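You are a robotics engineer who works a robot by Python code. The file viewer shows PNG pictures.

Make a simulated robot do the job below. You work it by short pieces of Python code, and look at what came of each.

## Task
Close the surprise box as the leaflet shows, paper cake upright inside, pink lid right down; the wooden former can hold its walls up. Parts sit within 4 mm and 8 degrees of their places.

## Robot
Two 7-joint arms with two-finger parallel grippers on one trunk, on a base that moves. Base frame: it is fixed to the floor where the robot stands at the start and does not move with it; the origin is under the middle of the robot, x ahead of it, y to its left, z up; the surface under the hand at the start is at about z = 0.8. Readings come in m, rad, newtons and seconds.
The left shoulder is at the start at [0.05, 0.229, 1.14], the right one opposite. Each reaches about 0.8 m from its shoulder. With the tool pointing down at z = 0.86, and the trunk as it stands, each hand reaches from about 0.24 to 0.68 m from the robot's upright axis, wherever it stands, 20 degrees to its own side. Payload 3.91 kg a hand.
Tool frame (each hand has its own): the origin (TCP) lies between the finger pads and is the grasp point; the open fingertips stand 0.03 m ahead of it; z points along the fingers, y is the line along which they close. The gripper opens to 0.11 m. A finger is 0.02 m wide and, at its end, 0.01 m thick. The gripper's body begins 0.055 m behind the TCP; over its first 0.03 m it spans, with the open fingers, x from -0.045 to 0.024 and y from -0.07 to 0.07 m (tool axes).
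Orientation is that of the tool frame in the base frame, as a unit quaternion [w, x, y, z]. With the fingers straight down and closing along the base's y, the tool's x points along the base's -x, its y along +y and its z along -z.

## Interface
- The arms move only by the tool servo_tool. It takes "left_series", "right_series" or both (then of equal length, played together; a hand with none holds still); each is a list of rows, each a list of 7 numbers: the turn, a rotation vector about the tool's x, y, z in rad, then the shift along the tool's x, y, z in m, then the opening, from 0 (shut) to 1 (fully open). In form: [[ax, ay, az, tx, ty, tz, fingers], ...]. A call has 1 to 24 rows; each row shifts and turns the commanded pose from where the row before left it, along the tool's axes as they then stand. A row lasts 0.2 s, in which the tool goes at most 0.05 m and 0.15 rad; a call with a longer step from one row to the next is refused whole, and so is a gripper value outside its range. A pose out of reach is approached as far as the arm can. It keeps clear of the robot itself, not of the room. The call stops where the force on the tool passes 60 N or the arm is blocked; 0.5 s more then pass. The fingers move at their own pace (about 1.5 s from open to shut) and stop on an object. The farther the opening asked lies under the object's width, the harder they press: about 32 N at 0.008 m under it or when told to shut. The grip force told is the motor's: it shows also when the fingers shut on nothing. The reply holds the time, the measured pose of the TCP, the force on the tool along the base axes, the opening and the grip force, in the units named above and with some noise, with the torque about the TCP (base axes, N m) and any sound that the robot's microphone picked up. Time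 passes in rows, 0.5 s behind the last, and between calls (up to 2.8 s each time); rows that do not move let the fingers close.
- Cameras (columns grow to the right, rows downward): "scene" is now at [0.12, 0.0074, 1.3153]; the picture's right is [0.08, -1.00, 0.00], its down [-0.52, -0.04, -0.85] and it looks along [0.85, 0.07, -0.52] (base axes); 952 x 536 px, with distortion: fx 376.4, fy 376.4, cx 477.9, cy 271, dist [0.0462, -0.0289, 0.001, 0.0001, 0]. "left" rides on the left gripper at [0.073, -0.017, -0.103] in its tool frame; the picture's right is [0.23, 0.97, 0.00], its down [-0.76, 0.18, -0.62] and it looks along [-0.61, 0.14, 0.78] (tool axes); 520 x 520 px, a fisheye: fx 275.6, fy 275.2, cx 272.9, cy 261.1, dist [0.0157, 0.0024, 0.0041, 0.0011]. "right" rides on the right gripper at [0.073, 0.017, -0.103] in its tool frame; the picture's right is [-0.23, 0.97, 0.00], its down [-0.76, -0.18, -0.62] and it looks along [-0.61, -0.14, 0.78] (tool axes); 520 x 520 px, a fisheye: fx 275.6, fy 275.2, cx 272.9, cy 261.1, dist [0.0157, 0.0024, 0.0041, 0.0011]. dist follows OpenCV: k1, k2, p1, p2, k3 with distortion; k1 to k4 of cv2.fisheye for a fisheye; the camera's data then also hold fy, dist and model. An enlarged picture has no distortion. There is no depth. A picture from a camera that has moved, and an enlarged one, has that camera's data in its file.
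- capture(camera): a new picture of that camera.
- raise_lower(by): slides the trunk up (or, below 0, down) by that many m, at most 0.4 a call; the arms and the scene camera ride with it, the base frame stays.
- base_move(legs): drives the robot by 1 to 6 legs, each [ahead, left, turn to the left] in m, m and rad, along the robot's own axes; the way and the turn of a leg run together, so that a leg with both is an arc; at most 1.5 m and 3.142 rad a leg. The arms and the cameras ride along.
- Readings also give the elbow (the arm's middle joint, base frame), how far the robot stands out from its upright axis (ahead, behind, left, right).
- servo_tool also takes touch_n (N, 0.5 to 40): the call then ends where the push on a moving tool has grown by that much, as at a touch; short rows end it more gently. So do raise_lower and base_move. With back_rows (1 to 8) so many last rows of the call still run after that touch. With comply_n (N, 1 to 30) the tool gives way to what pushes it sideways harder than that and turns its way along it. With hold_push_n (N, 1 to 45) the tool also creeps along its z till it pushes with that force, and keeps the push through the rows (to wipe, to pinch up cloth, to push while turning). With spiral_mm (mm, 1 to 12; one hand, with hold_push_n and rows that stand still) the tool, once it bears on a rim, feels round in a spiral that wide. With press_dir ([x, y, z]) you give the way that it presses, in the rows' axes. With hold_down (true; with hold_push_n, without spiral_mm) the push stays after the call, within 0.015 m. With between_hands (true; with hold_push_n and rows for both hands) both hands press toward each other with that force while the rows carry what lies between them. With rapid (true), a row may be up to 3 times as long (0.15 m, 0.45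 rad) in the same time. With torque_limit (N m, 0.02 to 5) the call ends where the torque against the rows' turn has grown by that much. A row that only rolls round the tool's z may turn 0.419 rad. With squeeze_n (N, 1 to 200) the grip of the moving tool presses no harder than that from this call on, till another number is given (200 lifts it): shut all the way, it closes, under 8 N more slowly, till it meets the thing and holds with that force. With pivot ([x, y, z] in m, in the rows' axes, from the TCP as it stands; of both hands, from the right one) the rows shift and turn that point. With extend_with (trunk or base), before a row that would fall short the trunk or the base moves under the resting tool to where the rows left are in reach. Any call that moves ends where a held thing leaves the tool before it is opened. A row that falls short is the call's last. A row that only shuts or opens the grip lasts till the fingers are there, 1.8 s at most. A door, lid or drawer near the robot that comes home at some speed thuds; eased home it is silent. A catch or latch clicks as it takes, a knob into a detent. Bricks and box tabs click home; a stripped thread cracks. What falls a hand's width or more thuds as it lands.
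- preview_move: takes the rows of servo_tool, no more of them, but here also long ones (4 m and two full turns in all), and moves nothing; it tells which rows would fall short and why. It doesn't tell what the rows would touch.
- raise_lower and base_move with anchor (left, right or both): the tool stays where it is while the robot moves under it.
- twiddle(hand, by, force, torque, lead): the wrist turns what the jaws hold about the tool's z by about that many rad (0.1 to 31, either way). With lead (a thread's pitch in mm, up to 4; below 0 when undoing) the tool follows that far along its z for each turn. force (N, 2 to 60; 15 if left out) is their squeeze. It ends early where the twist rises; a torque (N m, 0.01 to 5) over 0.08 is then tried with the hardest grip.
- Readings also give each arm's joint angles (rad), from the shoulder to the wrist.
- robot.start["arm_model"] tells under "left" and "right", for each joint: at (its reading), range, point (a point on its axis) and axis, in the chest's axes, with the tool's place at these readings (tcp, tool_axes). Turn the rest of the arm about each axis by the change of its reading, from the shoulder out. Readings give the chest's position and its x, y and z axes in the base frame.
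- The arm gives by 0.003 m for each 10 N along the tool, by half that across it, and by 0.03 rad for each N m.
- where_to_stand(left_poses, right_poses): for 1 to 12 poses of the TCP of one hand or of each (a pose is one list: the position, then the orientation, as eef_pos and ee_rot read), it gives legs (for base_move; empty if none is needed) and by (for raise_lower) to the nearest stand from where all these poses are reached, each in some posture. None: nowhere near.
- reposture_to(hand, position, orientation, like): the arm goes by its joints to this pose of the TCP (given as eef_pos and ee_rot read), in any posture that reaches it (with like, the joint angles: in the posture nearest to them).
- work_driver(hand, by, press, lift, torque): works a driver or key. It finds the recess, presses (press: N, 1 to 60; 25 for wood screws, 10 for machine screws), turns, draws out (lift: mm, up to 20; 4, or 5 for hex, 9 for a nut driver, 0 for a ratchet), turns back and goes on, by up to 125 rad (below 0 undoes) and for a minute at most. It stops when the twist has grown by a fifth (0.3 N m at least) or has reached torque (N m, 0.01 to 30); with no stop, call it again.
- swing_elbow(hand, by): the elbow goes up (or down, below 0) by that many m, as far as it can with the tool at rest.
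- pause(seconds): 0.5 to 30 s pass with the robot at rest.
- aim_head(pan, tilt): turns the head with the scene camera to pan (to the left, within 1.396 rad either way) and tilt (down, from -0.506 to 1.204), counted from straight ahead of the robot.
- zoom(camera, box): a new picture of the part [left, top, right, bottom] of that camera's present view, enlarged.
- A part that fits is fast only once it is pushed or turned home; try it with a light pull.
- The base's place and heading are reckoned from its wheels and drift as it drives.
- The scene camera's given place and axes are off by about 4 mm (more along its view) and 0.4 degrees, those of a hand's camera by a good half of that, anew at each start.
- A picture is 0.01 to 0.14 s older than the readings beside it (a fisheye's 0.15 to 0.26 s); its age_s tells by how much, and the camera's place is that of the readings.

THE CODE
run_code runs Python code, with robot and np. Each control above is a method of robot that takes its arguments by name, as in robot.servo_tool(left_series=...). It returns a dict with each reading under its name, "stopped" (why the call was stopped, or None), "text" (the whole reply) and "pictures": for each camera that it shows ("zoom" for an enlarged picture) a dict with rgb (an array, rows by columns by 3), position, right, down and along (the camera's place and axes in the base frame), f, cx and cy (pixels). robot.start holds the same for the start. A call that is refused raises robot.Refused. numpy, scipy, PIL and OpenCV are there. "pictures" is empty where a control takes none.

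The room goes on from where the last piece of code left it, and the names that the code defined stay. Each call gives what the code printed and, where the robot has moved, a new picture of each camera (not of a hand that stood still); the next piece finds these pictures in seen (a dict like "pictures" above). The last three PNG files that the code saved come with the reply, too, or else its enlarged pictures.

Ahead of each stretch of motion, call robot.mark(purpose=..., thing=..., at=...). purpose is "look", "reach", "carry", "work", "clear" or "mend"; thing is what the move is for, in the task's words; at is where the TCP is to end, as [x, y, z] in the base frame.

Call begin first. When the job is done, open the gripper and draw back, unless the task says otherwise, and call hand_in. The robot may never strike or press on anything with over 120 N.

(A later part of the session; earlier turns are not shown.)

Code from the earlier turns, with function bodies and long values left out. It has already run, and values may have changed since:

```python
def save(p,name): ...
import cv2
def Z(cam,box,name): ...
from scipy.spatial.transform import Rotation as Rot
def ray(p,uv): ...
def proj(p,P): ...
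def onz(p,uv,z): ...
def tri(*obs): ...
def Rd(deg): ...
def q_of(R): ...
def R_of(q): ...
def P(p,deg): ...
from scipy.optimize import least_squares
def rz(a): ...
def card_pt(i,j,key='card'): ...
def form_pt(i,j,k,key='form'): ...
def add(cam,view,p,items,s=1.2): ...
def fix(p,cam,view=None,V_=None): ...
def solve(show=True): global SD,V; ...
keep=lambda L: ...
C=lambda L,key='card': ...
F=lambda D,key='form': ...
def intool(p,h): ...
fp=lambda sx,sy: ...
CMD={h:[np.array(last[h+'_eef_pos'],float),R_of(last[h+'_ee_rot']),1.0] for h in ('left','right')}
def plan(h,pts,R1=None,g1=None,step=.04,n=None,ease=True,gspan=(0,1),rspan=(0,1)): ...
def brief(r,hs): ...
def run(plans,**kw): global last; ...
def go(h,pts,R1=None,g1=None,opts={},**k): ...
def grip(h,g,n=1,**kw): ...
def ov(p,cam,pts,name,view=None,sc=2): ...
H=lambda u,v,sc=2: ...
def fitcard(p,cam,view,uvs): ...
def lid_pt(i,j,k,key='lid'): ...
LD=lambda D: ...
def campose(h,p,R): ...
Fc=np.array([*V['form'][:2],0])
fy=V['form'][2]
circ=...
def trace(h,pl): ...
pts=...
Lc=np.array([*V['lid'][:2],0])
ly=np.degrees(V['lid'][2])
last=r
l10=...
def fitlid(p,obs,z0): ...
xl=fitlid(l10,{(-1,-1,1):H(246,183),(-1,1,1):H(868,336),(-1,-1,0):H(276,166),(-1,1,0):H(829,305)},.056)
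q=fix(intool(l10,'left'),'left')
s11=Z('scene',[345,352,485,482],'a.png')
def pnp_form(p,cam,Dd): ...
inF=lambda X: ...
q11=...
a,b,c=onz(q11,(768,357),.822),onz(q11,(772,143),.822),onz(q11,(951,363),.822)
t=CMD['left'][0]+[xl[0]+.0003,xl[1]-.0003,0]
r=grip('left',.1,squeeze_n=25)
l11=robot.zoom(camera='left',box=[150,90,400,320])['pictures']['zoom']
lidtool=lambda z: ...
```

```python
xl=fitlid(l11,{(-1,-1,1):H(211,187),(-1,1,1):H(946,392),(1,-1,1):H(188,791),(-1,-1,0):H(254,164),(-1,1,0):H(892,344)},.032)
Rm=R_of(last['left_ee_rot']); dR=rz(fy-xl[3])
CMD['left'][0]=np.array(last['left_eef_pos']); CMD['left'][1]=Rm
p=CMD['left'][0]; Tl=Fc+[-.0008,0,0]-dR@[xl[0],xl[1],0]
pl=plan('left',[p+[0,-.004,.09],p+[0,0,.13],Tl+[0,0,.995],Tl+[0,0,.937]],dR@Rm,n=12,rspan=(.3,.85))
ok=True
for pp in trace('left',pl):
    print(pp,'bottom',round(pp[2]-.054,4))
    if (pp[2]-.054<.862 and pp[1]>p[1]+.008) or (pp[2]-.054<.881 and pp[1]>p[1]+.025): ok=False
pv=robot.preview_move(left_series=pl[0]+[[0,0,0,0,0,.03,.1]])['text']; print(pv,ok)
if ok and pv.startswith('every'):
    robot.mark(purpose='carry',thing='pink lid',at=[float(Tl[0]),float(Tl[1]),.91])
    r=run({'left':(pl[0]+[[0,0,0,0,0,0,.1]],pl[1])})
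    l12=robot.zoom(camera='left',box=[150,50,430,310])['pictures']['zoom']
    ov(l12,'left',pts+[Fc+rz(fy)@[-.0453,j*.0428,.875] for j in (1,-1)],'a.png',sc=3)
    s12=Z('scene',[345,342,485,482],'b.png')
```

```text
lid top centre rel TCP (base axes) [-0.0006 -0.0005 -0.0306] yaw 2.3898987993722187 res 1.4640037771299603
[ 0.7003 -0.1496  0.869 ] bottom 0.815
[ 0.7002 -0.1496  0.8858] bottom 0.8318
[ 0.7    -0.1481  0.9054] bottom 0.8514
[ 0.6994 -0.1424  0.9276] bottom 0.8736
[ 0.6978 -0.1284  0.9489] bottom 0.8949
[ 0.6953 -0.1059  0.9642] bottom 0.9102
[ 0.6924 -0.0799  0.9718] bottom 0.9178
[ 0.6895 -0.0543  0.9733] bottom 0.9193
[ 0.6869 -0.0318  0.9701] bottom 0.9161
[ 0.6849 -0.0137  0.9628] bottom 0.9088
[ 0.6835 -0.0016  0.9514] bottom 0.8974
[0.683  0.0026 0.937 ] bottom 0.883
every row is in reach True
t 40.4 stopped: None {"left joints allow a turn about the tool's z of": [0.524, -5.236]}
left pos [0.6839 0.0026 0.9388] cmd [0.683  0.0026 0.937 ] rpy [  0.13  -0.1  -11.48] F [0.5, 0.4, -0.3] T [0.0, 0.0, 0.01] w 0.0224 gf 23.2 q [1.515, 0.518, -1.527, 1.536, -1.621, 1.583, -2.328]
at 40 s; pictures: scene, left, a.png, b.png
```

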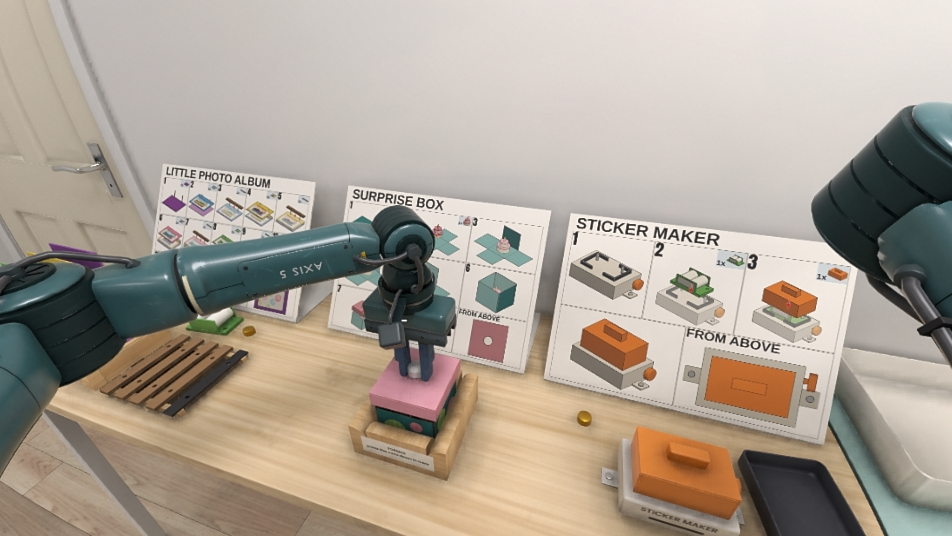

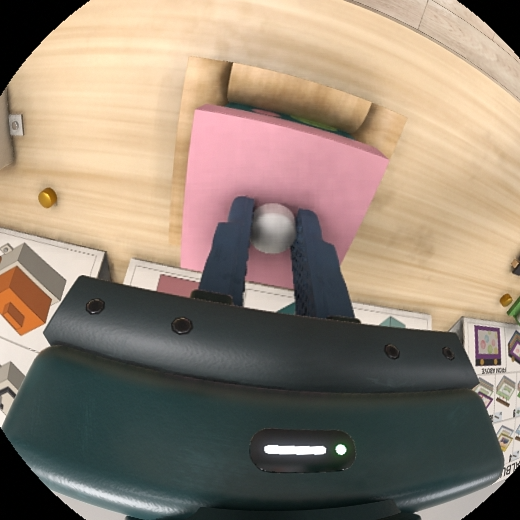

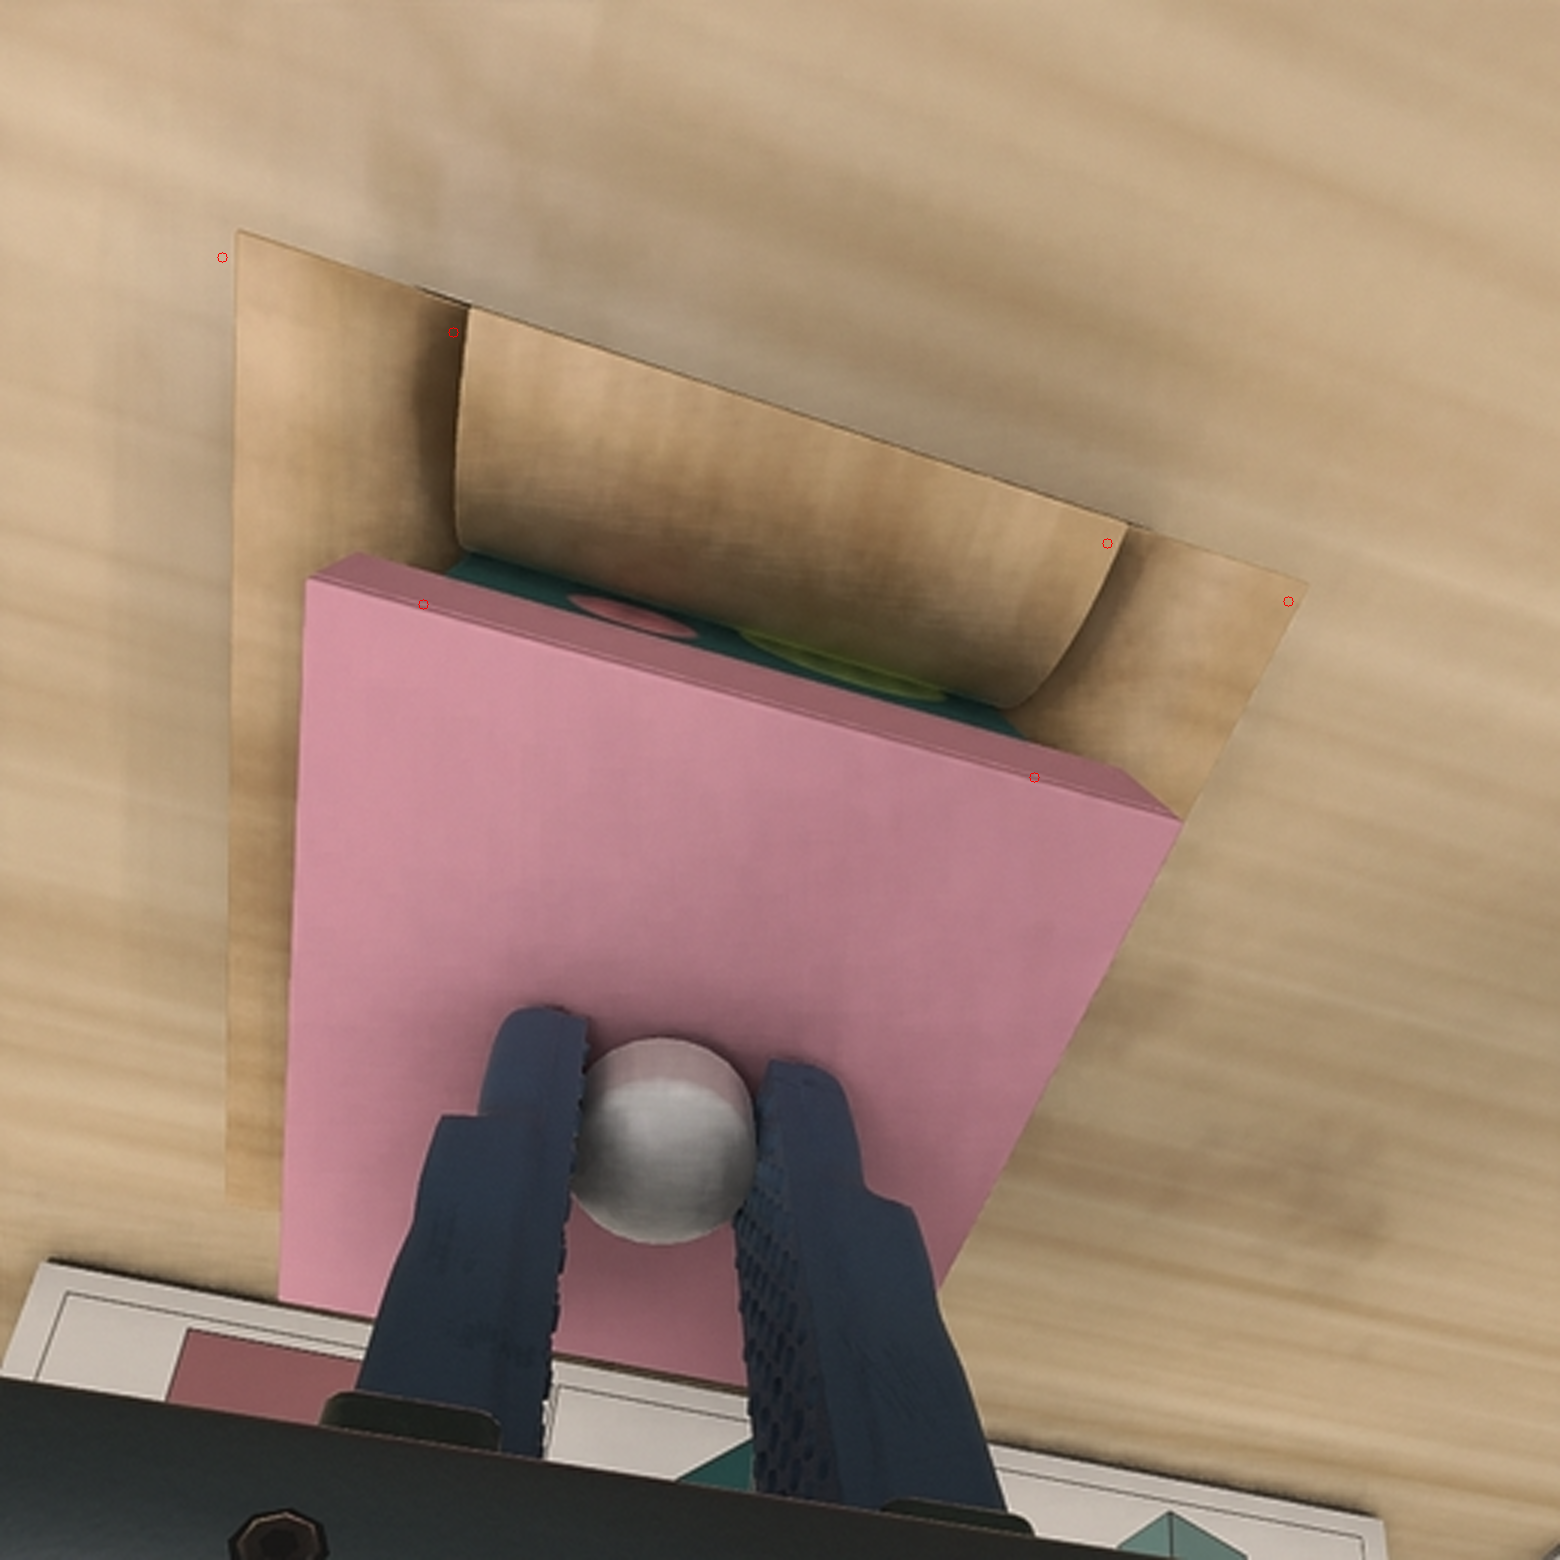

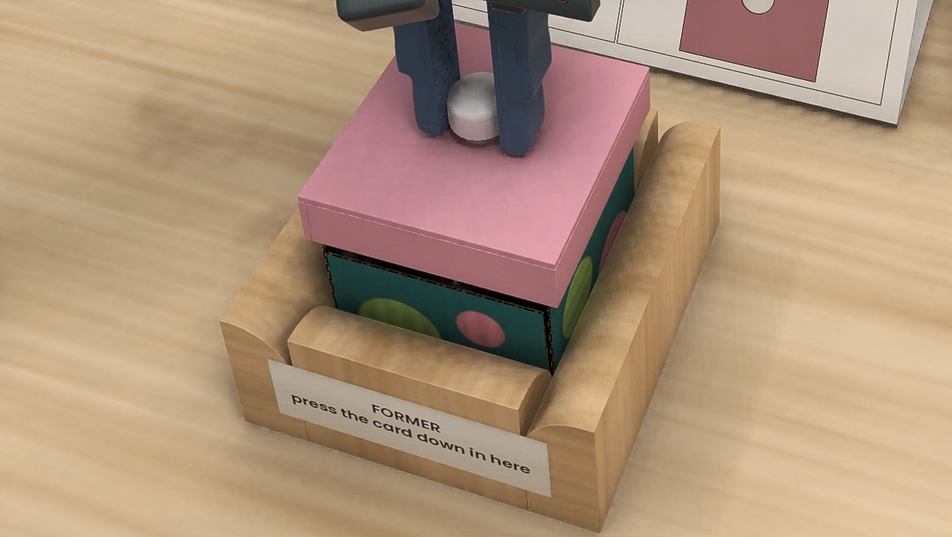

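```python
def joint(views,free=True):
    # views: (picture, cam, former points, lid points); unknown: camera corrections, lid pose, lid size
    base=[fix(p,c) for p,c,_,_ in views]
    def mk(q,x):
        Rr=Rot.from_rotvec(x[3:]).as_matrix(); o=dict(q); o.update(position=q['position']+x[:3],right=Rr@q['right'],down=Rr@q['down'],along=Rr@q['along']); return o
    def res(x):
        o=[x[3:5]/.008,(x[6:8]-V['lidsz'])/(.0005 if free else 1e-5)]
        for n,(q,(p,c,Fd,Ld)) in enumerate(zip(base,views)):
            y=x[8+6*n:14+6*n]; qq=mk(q,y)
            X=[form_pt(*k)(V) for k in Fd]+[Fc+rz(fy)@(x[:3]+Rot.from_euler('xyz',x[3:6]).apply([i*x[6],j*x[6],k*x[7]])) for i,j,k in Ld]
            o+=[(proj(qq,X)-np.array(list(Fd.values())+list(Ld.values()))).ravel()/.6,y/np.array([.003,.003,.002,.003,.003,.006])]
        return np.concatenate(o)
    s=least_squares(res,np.r_[0,0,.88,0,0,0,V['lidsz'],np.zeros(6*len(views))],x_scale=.001)
    sd=np.sqrt(np.diag(np.linalg.inv(s.jac.T@s.jac)))
    print('lid bottom centre in former frame',s.x[:3],'+-',sd[:3],'rpy',np.degrees(s.x[3:6]).round(2),'size',s.x[6:8],'max res',np.abs(s.fun).max().round(2)); print(s.x[8:])
    return s.x,[mk(q,s.x[8+6*n:14+6*n]) for n,q in enumerate(base)]
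H3=lambda D:{k:H(*v,3) for k,v in D.items()}
Fs12={(-2,2,1):(220,321),(-2,2,0):(245,421),(-2,-2,1):(595,431),(-2,-2,0):(600,533),(2,-2,1):(721,126),(-2,1,1):(288,340),(-2,-1,1):(518,409),(2,-1,1):(657,111)}
vl=(l12,'left',H3({(-2,-2,1):(238,230),(-2,2,1):(1309,584),(-2,-1,1):(470,306),(-2,1,1):(1129,524)}),H3({(-1,-1,1):(307,578),(-1,1,1):(1184,822),(1,-1,1):(280,1298),(-1,-1,0):(357,552),(-1,1,0):(1119,766)}))
vs=(s12,'scene',Fs12,{(-1,1,1):(298,197),(-1,-1,1):(556,265),(1,-1,1):(650,68),(-1,1,0):(305,239),(-1,-1,0):(557,308),(1,-1,0):(650,108)})
xj,qs_=joint([vl,vs]); joint([vl],False); joint([vs],False)
for z in (.874,.875,.876):
    print(z,[[inF(onz(q11,u,z))[:2] for u in us] for us in ([(316,231),(549,295)],[(555,293),(645,102)],[(435,49),(641,99)],[(311,227),(426,51)])])
s13=Z('scene',[362,385,452,440],'a.png')
```

```text
lid bottom centre in former frame [ 0.0012 -0.001   0.8839] +- [0.0002 0.0002 0.0003] rpy [0.3  0.19 0.49] size [0.0494 0.0223] max res 2.82
[ 0.002  -0.0018 -0.001  -0.0018 -0.0012  0.0029 -0.001  -0.0005 -0.0004 -0.0015 -0.0034  0.0001]
lid bottom centre in former frame [ 0.0011 -0.0015  0.8864] +- [0.0002 0.0002 0.0005] rpy [-0.07  0.29  0.42] size [0.0492 0.0219] max res 1.27
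[ 0.0022 -0.0022  0.0001 -0.0006 -0.0011  0.0027]
lid bottom centre in former frame [-0.0001 -0.0014  0.8853] +- [0.0006 0.0004 0.0008] rpy [0.3  0.09 0.44] size [0.0492 0.0219] max res 1.69
[-0.0014  0.0004 -0.0015 -0.0025 -0.0049 -0.0004]
0.874 [[array([-0.0449,  0.0426]), array([-0.0446, -0.0434])], [array([-0.0433, -0.0449]), array([ 0.0441, -0.0446])], [array([0.0453, 0.0427]), array([ 0.0451, -0.0426])], [array([-0.0439,  0.0451]), array([0.0433, 0.0455])]]
0.875 [[array([-0.0456,  0.0421]), array([-0.0453, -0.0437])], [array([-0.044 , -0.0453]), array([ 0.0432, -0.0449])], [array([0.0444, 0.0421]), array([ 0.0442, -0.043 ])], [array([-0.0446,  0.0445]), array([0.0424, 0.045 ])]]
0.876 [[array([-0.0462,  0.0415]), array([-0.046 , -0.0441])], [array([-0.0447, -0.0456]), array([ 0.0423, -0.0453])], [array([0.0435, 0.0416]), array([ 0.0433, -0.0433])], [array([-0.0453,  0.044 ]), array([0.0415, 0.0444])]]
at 40 s; pictures: a.png
```

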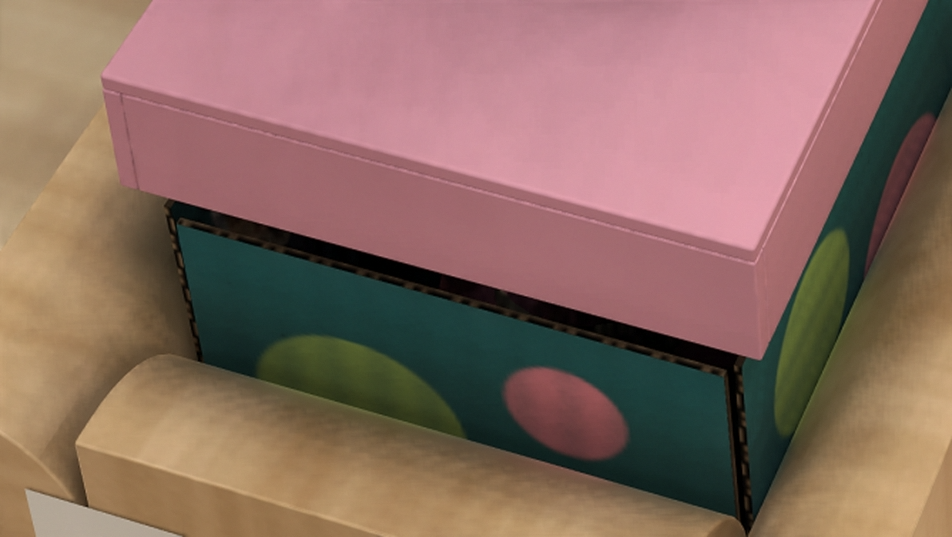

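```python
pl=plan('left',[CMD['left'][0]+rz(fy)@[-.0008,.0012,-.0068]],rz(np.radians(-.45))@CMD['left'][1],n=3)
r=run({'left':(pl[0]+[[0,0,0,0,0,0,.1]],pl[1])})
l13=robot.zoom(camera='left',box=[150,50,430,310])['pictures']['zoom']
ov(l13,'left',pts[:1],'a.png',sc=3)
s14=Z('scene',[345,342,485,482],'b.png')
def track(p0,p1,Dd,win=11):
    g0,g1=[cv2.GaussianBlur(p['rgb'],(0,0),.8).astype(np.float32) for p in (p0,p1)]; o={}
    for k,(u,v) in Dd.items():
        t=cv2.getRectSubPix(g0,(2*win+1,)*2,(u,v)); S=cv2.getRectSubPix(g1,(2*win+61,)*2,(u,v))
        m=cv2.matchTemplate(S,t,cv2.TM_CCOEFF_NORMED); j,i=np.unravel_index(m[1:-1,1:-1].argmax(),(59,59)); j+=1;i+=1
        sub=lambda a,b,c:.5*(a-c)/(a-2*b+c)
        o[k]=(round(float(u+i-30+sub(*m[j,i-1:i+2])),1),round(float(v+j-30+sub(*m[j-1:j+2,i])),1))
    return o
vl2=(l13,'left',track(l12,l13,vl[2],7),vl[3]); vs2=(s14,'scene',track(s12,s14,{k:v for k,v in Fs12.items() if k!=(2,-1,1)},7),track(s12,s14,vs[3],5))
print({k:np.round((np.array(v)+.5)*3-.5) for k,v in vl2[2].items()},vs2[2],vs2[3])
xj,qs_=joint([vl2,vs2]); joint([vl2],False); joint([vs2],False);
```

```text
t 41.3 stopped: None {"left joints allow a turn about the tool's z of": [0.524, -5.411]}
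left pos [0.6828 0.0034 0.9315] cmd [0.6825 0.0039 0.9302] rpy [ -0.1   -0.13 -11.82] F [0.0, 0.3, 0.9] T [-0.02, 0.04, 0.0] w 0.0224 gf 23.4 q [1.503, 0.522, -1.532, 1.538, -1.632, 1.571, -2.337]
{(-2, -2, 1): array([194., 227.]), (-2, 2, 1): array([1324.,  589.]), (-2, -1, 1): array([440., 305.]), (-2, 1, 1): array([1136.,  528.])} {(-2, 2, 1): (220.0, 321.0), (-2, 2, 0): (245.0, 420.9), (-2, -2, 1): (594.8, 431.0), (-2, -2, 0): (599.9, 532.9), (2, -2, 1): (720.9, 126.0), (-2, 1, 1): (287.9, 340.0), (-2, -1, 1): (517.9, 409.0)} {(-1, 1, 1): (297.8, 209.9), (-1, -1, 1): (552.9, 279.4), (1, -1, 1): (643.8, 67.0), (-1, 1, 0): (305.9, 251.7), (-1, -1, 0): (554.3, 321.7), (1, -1, 0): (648.8, 108.8)}
lid bottom centre in former frame [0.0012 0.0005 0.8789] +- [0.0002 0.0002 0.0003] rpy [ 0.15 -2.49  0.42] size [0.0494 0.023 ] max res 6.34
[ 0.0003 -0.0015 -0.0007 -0.0069 -0.0128  0.0058  0.0014  0.0001 -0.0005 -0.0015  0.0003 -0.0005]
lid bottom centre in former frame [0.0005 0.0003 0.8777] +- [0.0002 0.0002 0.0005] rpy [-0.11  0.24  0.04] size [0.0492 0.0219] max res 1.26
[ 0.0022 -0.0024 -0.0016 -0.0004 -0.001   0.0038]
lid bottom centre in former frame [-0.0003 -0.0006  0.882 ] +- [0.0006 0.0004 0.0008] rpy [-0.04 -3.02  0.5 ] size [0.0492 0.0219] max res 6.6
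[ 0.     -0.0004 -0.0008 -0.0016 -0.0023  0.0005]
at 41 s; pictures: scene, left, a.png, b.png
```

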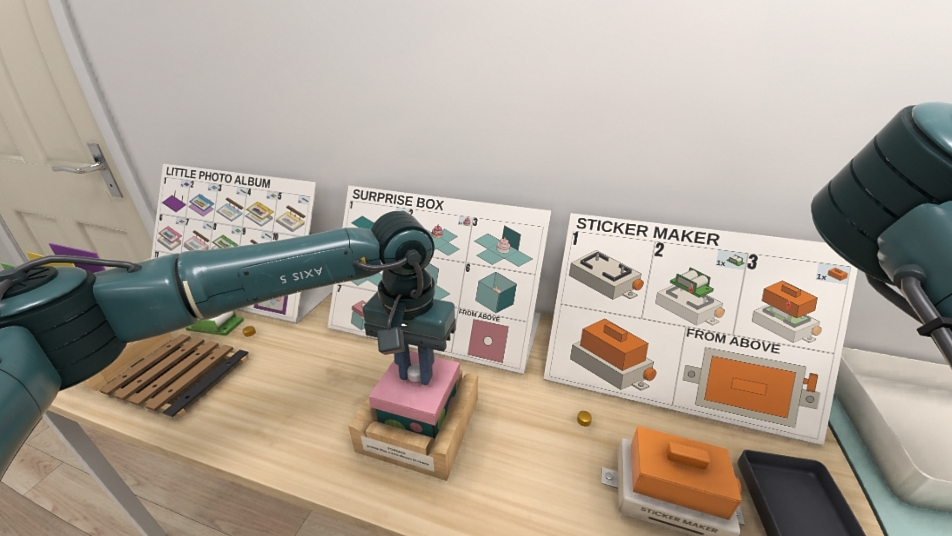

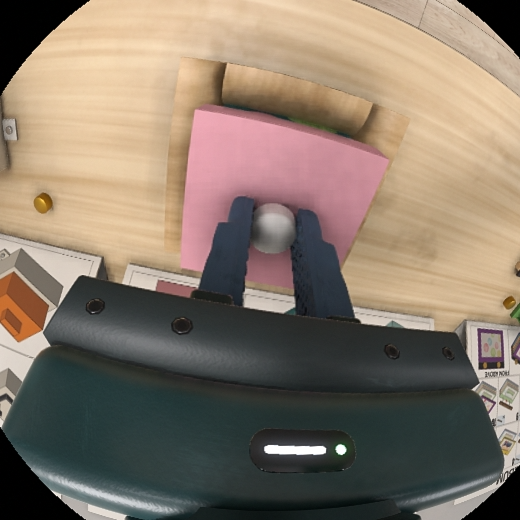

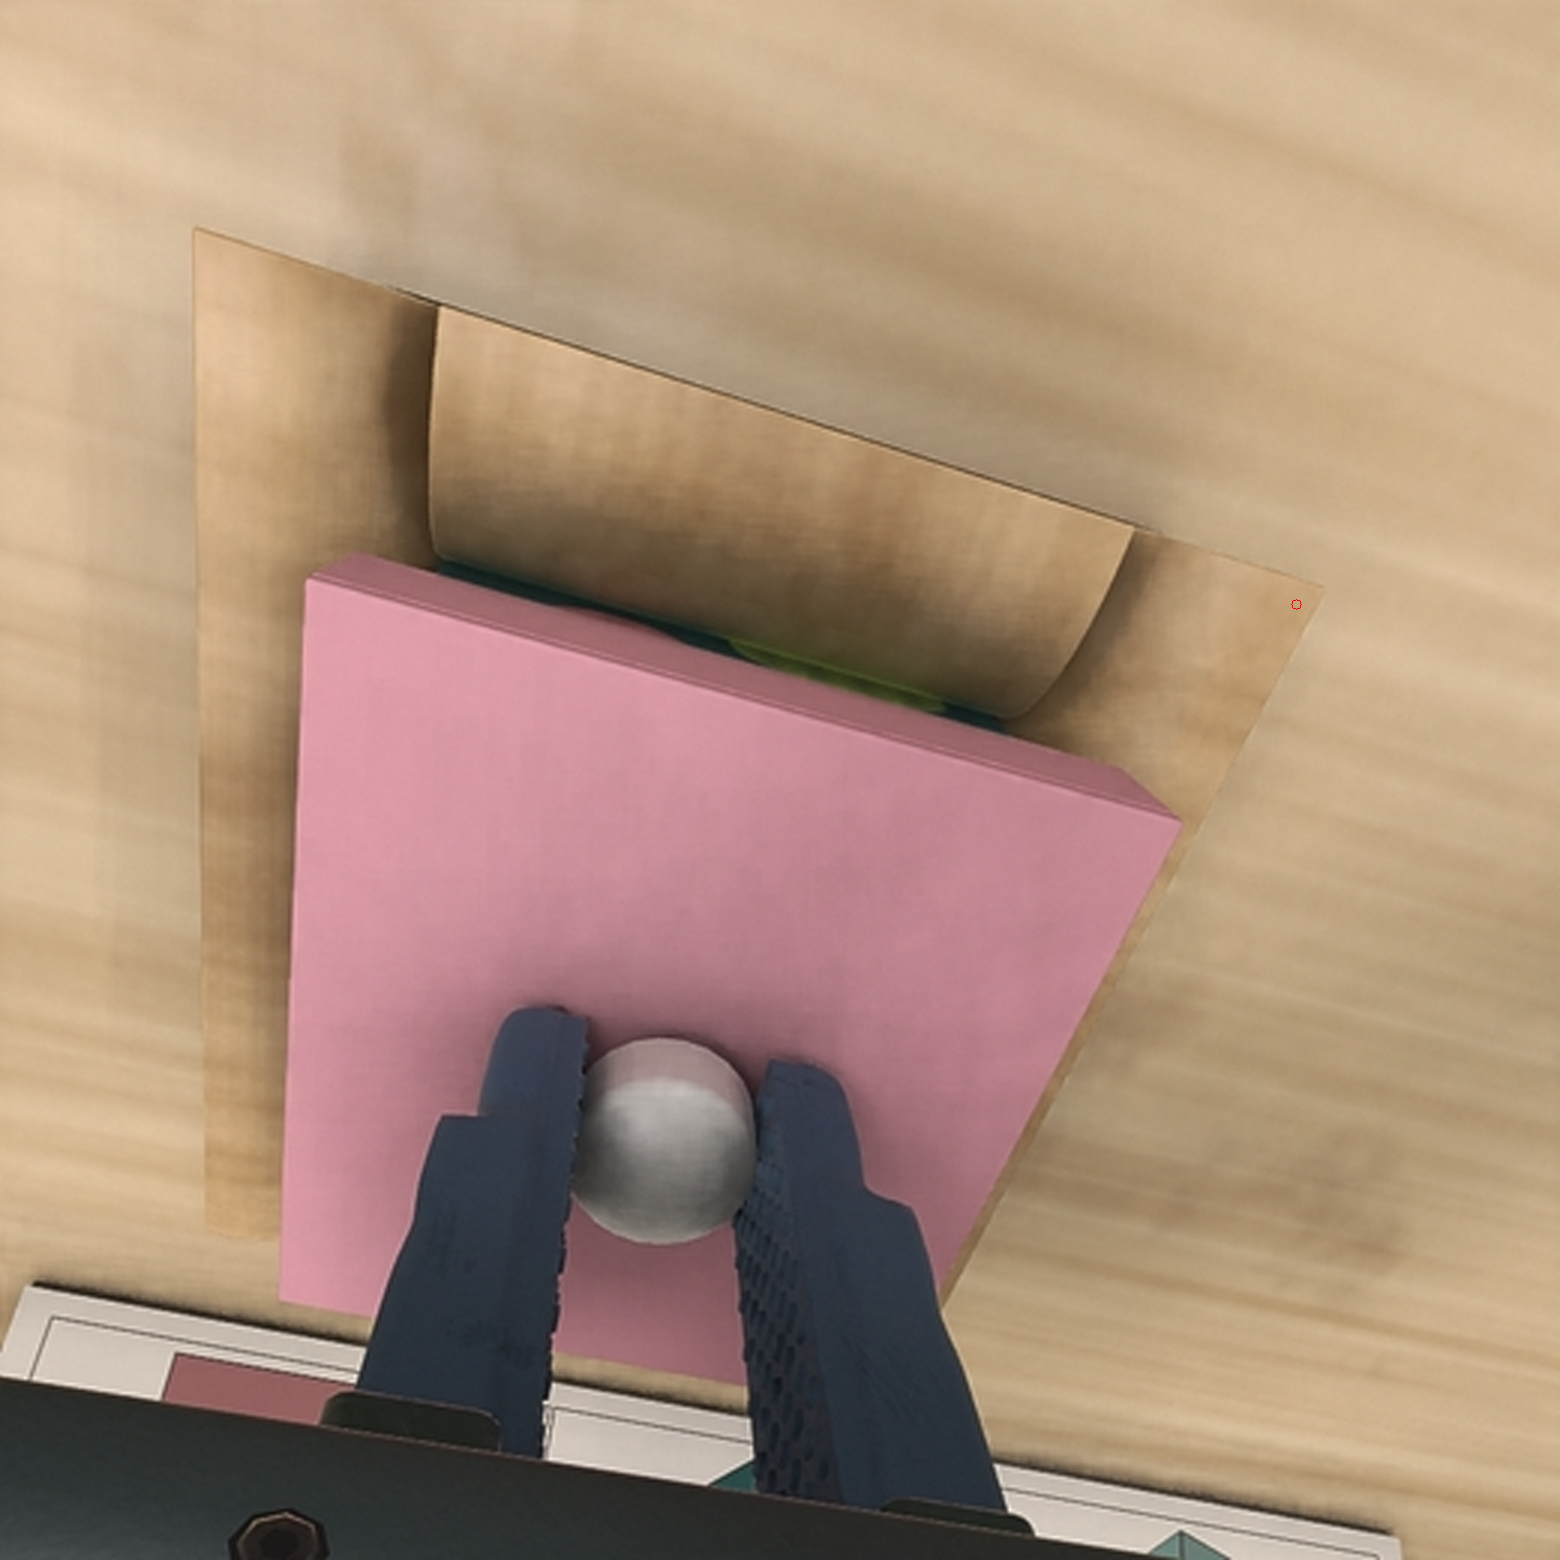

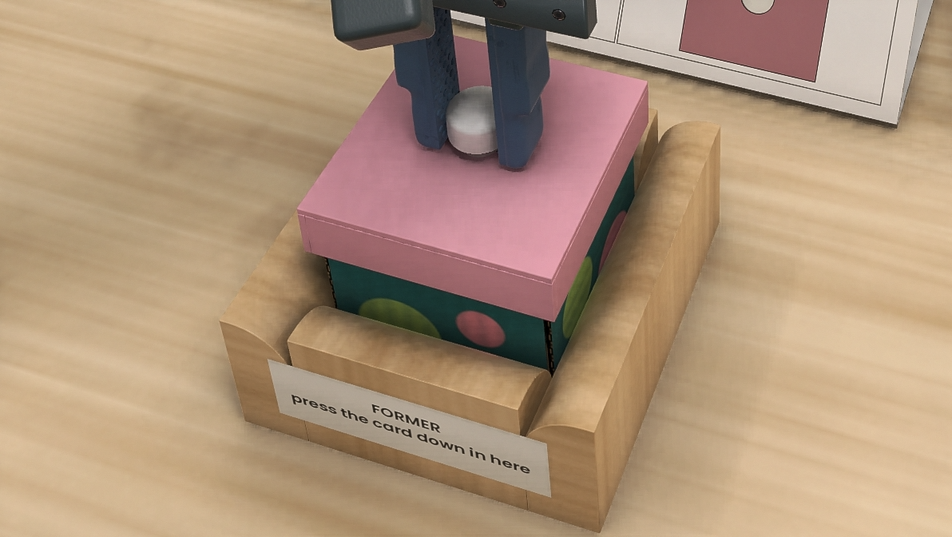

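```python
robot.mark(purpose='work',thing='pink lid',at=[.6826,.0034,.909])
r=go('left',[CMD['left'][0]+[-.0005,-.0002,-.027]],n=12,ease=False,opts=dict(touch_n=6)); print([l for l in r['text'].split('\n') if 'sound' in l or 'hear' in l])
s15=Z('scene',[345,342,485,482],'b.png')
```

```text
t 44.5 stopped: stopped in row 12 (left hand): the force on the tool changed by as much as was asked; the commanded pose now lies on the row's line, as far along as the tool got {"left joints allow a turn about the tool's z of": [0.524, -5.411], 'stopped in row 12 (left hand)': "the force on the tool changed by as much as was asked; the commanded pose now lies on the row's line, as far along as the tool got"}
left pos [0.6821 0.0033 0.9077] cmd [0.6821 0.0033 0.9077] rpy [ -0.19  -0.37 -11.93] F [-0.1, 0.2, 0.6] T [-0.06, -0.01, -0.01] w 0.0224 gf 23.3 q [1.466, 0.525, -1.55, 1.539, -1.663, 1.529, -2.335]
[]
at 45 s; pictures: scene, left, b.png
```

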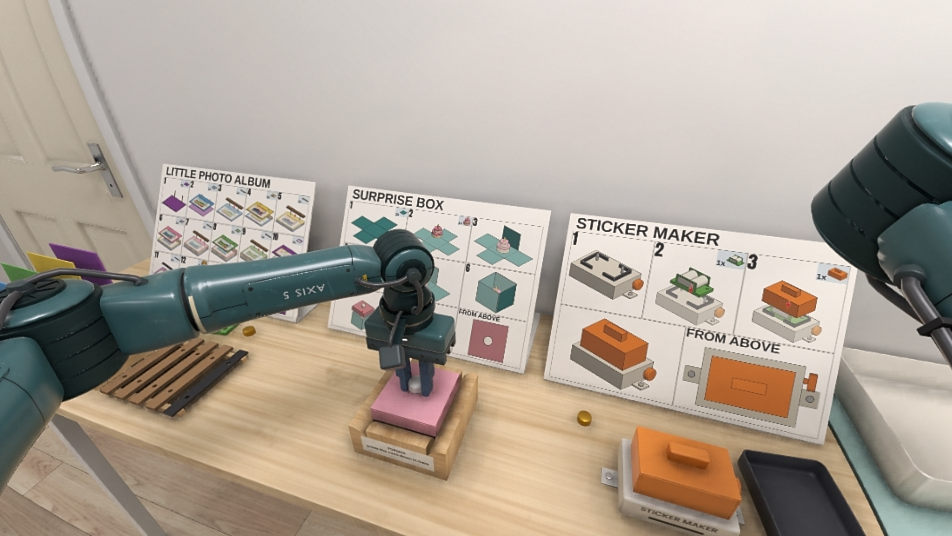

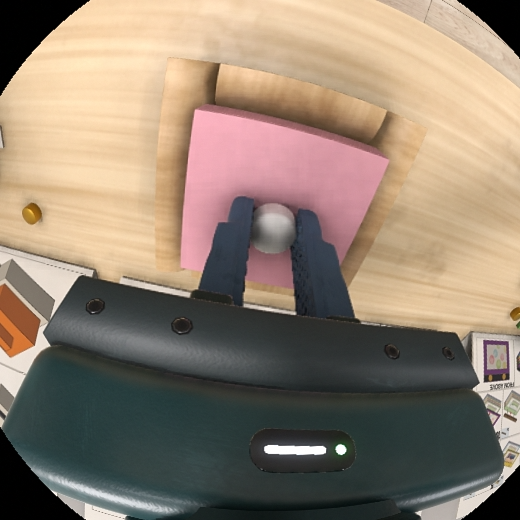

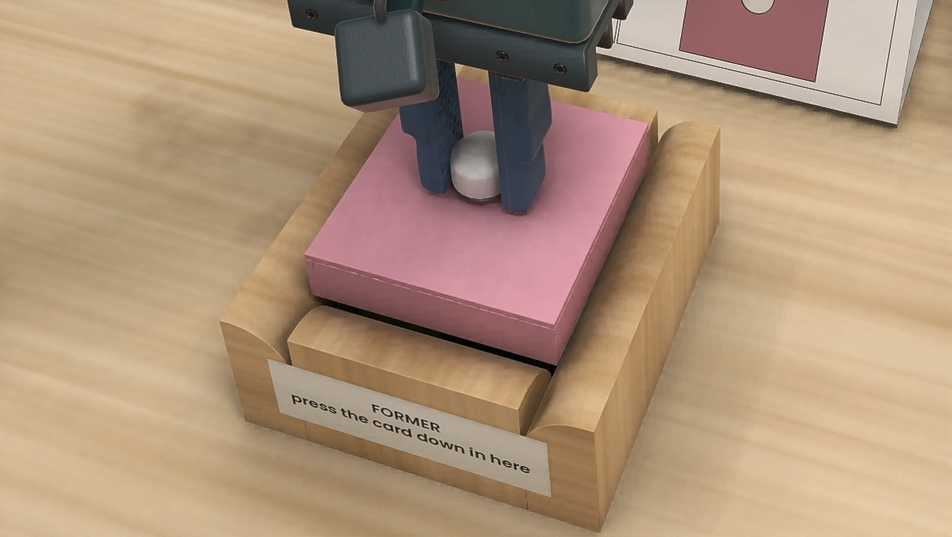

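```python
r=grip('left',.1,n=4,hold_push_n=14); print(r['text'].split('\n')[-3:])
s16=Z('scene',[345,342,485,482],'b.png')
l16=robot.zoom(camera='left',box=[150,50,430,310])['pictures']['zoom']; ov(l16,'left',pts[:1],'a.png',sc=3)
joint([(s15,'scene',Fs12,{(-1,1,1):(304,254),(-1,-1,1):(556,323),(1,-1,1):(648,122),(-1,1,0):(311,294),(-1,-1,0):(557,364)})],False);
```

```text
t 45.6 stopped: None {'left_mean force': [-1.2, 1.56, 10.71], 'right_mean force': [-0.28, 0.2, 0.04], "left joints allow a turn about the tool's z of": [0.524, -5.411]}
left pos [0.6821 0.0033 0.9074] cmd [0.6821 0.0033 0.9077] rpy [ -0.29  -0.49 -11.93] F [-1.7, 2.3, 16.0] T [0.02, 0.12, 0.0] w 0.0224 gf 23.1 q [1.463, 0.524, -1.548, 1.536, -1.665, 1.527, -2.339]
['chest position: [0.1789, -0.1196, 1.1399]', 'chest axes: [[1.0, 0.0023, 0.0013], [-0.0023, 1.0, 0.0001], [-0.0013, -0.0001, 1.0]]', 'head pan, tilt: [0.08, 0.546]']
lid bottom centre in former frame [-0.0025 -0.0011  0.8578] +- [0.0007 0.0004 0.0009] rpy [0.22 0.11 0.38] size [0.0492 0.0219] max res 1.69
[-0.0013  0.0004 -0.0014 -0.0024 -0.0049 -0.0004]
at 46 s; pictures: scene, b.png, a.png
```

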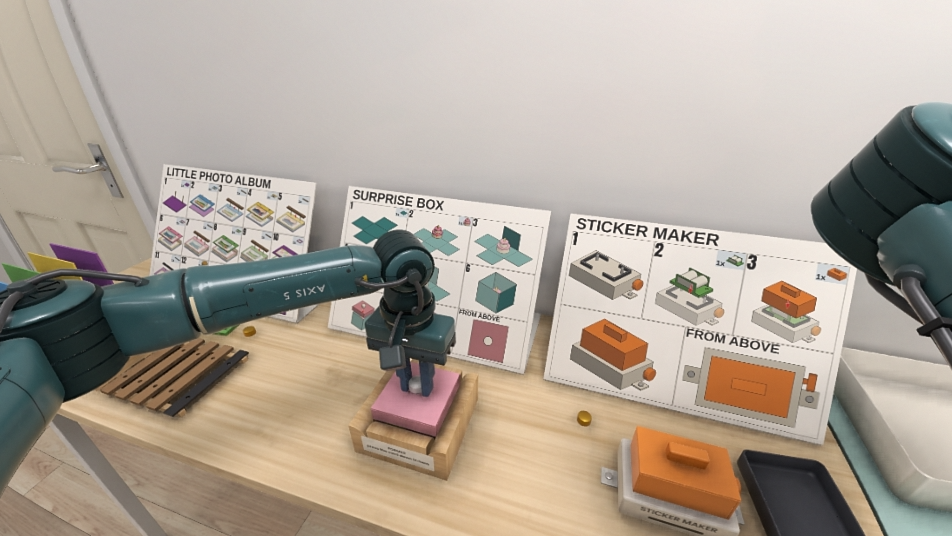

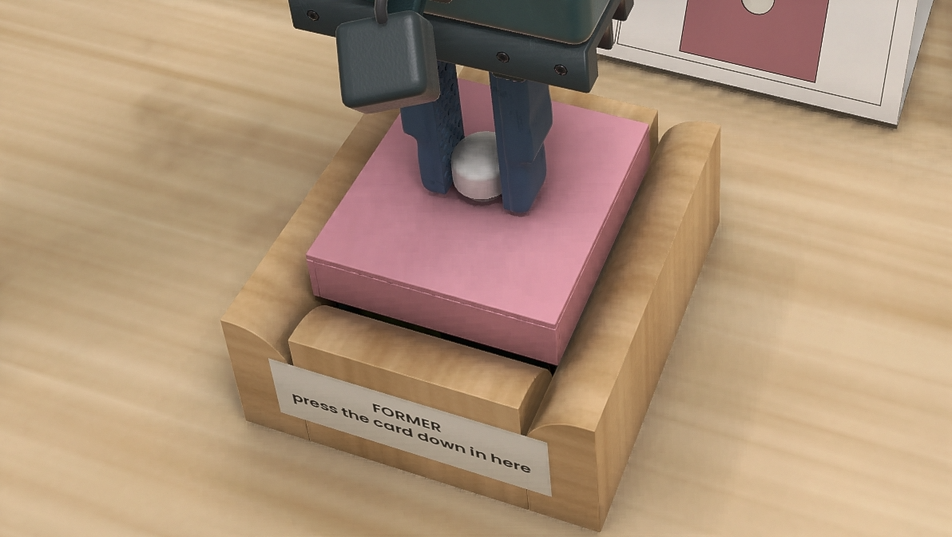

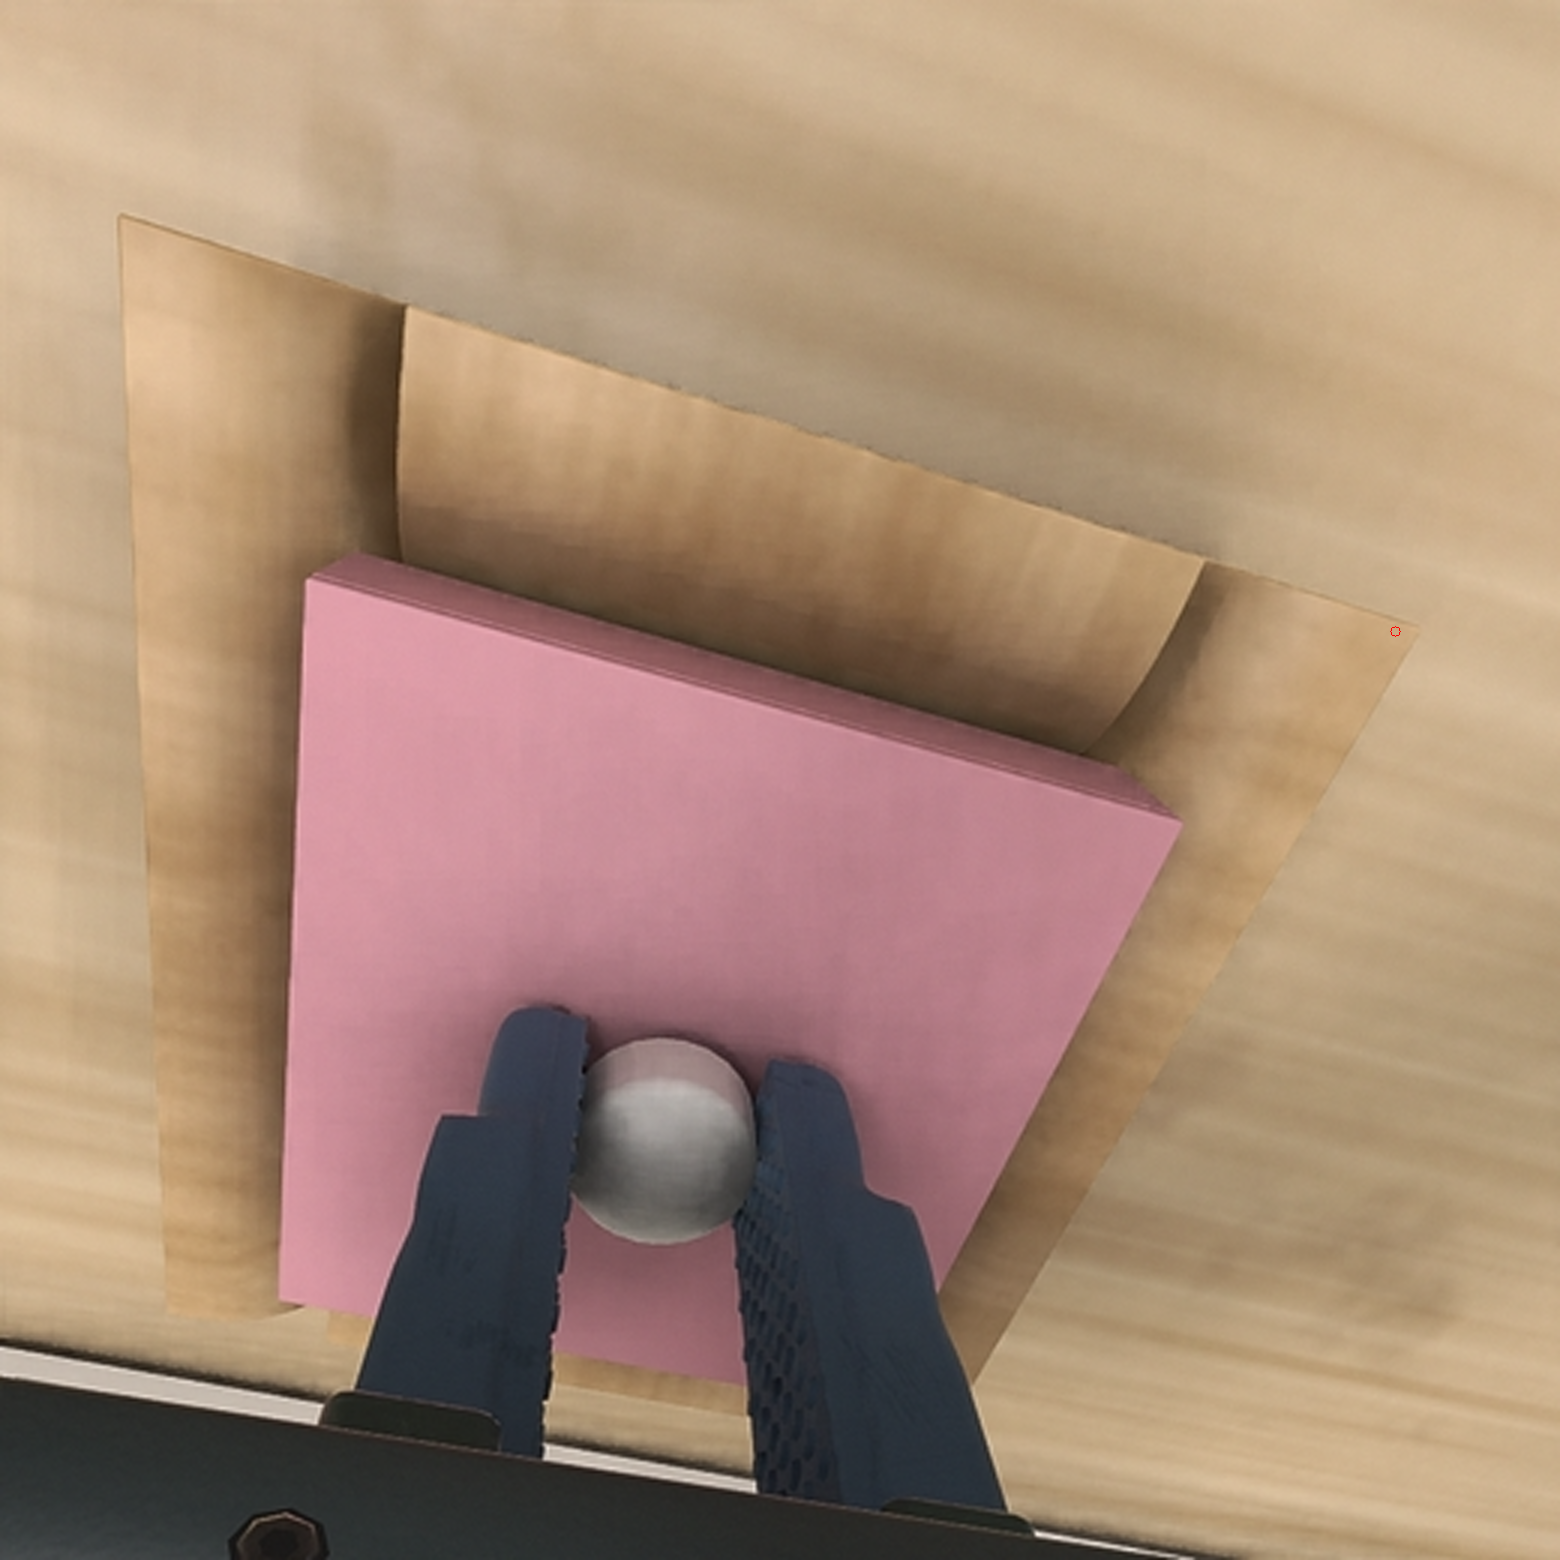

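```python
robot.mark(purpose='clear',thing='pink lid',at=[.62,.10,1.04])
r=grip('left',.42)
CMD['left'][0]=np.array(r['left_eef_pos']); p=CMD['left'][0]
pl=plan('left',[p+[0,0,.08],p+[0,0,.11],[.62,.10,1.04]],g1=1.0,n=7,gspan=(.1,.8))
r=run({'left':(pl[0]+[[0,0,0,0,0,0,1.]],pl[1])})
s17=Z('scene',[345,342,485,482],'b.png')
l17=robot.zoom(camera='left',box=[90,70,260,240])['pictures']['zoom']; ov(l17,'left',pts[:1],'a.png')
joint([(l16,'left',H3({(-2,-2,1):(119,214),(-2,2,1):(1421,627),(-2,-1,1):(408,305),(-2,1,1):(1206,560)}),vl[3]),
       (s15,'scene',Fs12,{(-1,1,1):(304,254),(-1,-1,1):(556,323),(1,-1,1):(648,122),(-1,1,0):(311,294),(-1,-1,0):(557,364)})]);
```

```text
t 47.3 stopped: None {'left_mean force': [0.1, 0.09, 0.21], 'right_mean force': [0.21, -0.19, 0.07], "left joints allow a turn about the tool's z of": [0.524, -5.411]}
left pos [0.6831 0.0031 0.9081] cmd [0.6821 0.0033 0.9077] rpy [ -0.19  -0.37 -11.93] F [0.6, 0.4, 0.4] T [-0.01, -0.02, 0.02] w 0.0462 gf 0.1 q [1.466, 0.524, -1.548, 1.536, -1.663, 1.529, -2.339]
t 49.2 stopped: None {"left joints allow a turn about the tool's z of": [0.524, -5.411]}
left pos [0.6187 0.1013 1.0343] cmd [0.62 0.1  1.04] rpy [ -0.32  -0.26 -11.93] F [-0.5, -1.2, -0.1] T [-0.02, -0.01, -0.02] w 0.1097 gf 0.0 q [1.644, 0.878, -1.395, 1.855, -1.457, 1.772, -2.358]
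lid bottom centre in former frame [-0.0002 -0.      0.8543] +- [0.0002 0.0001 0.0003] rpy [ 0.06 -0.05  0.18] size [0.0493 0.0224] max res 2.31
[ 0.0006 -0.0017 -0.0011 -0.002  -0.0019  0.0031 -0.0011  0.0008 -0.002  -0.0027 -0.005  -0.0009]
at 49 s; pictures: scene, left, b.png, a.png
```

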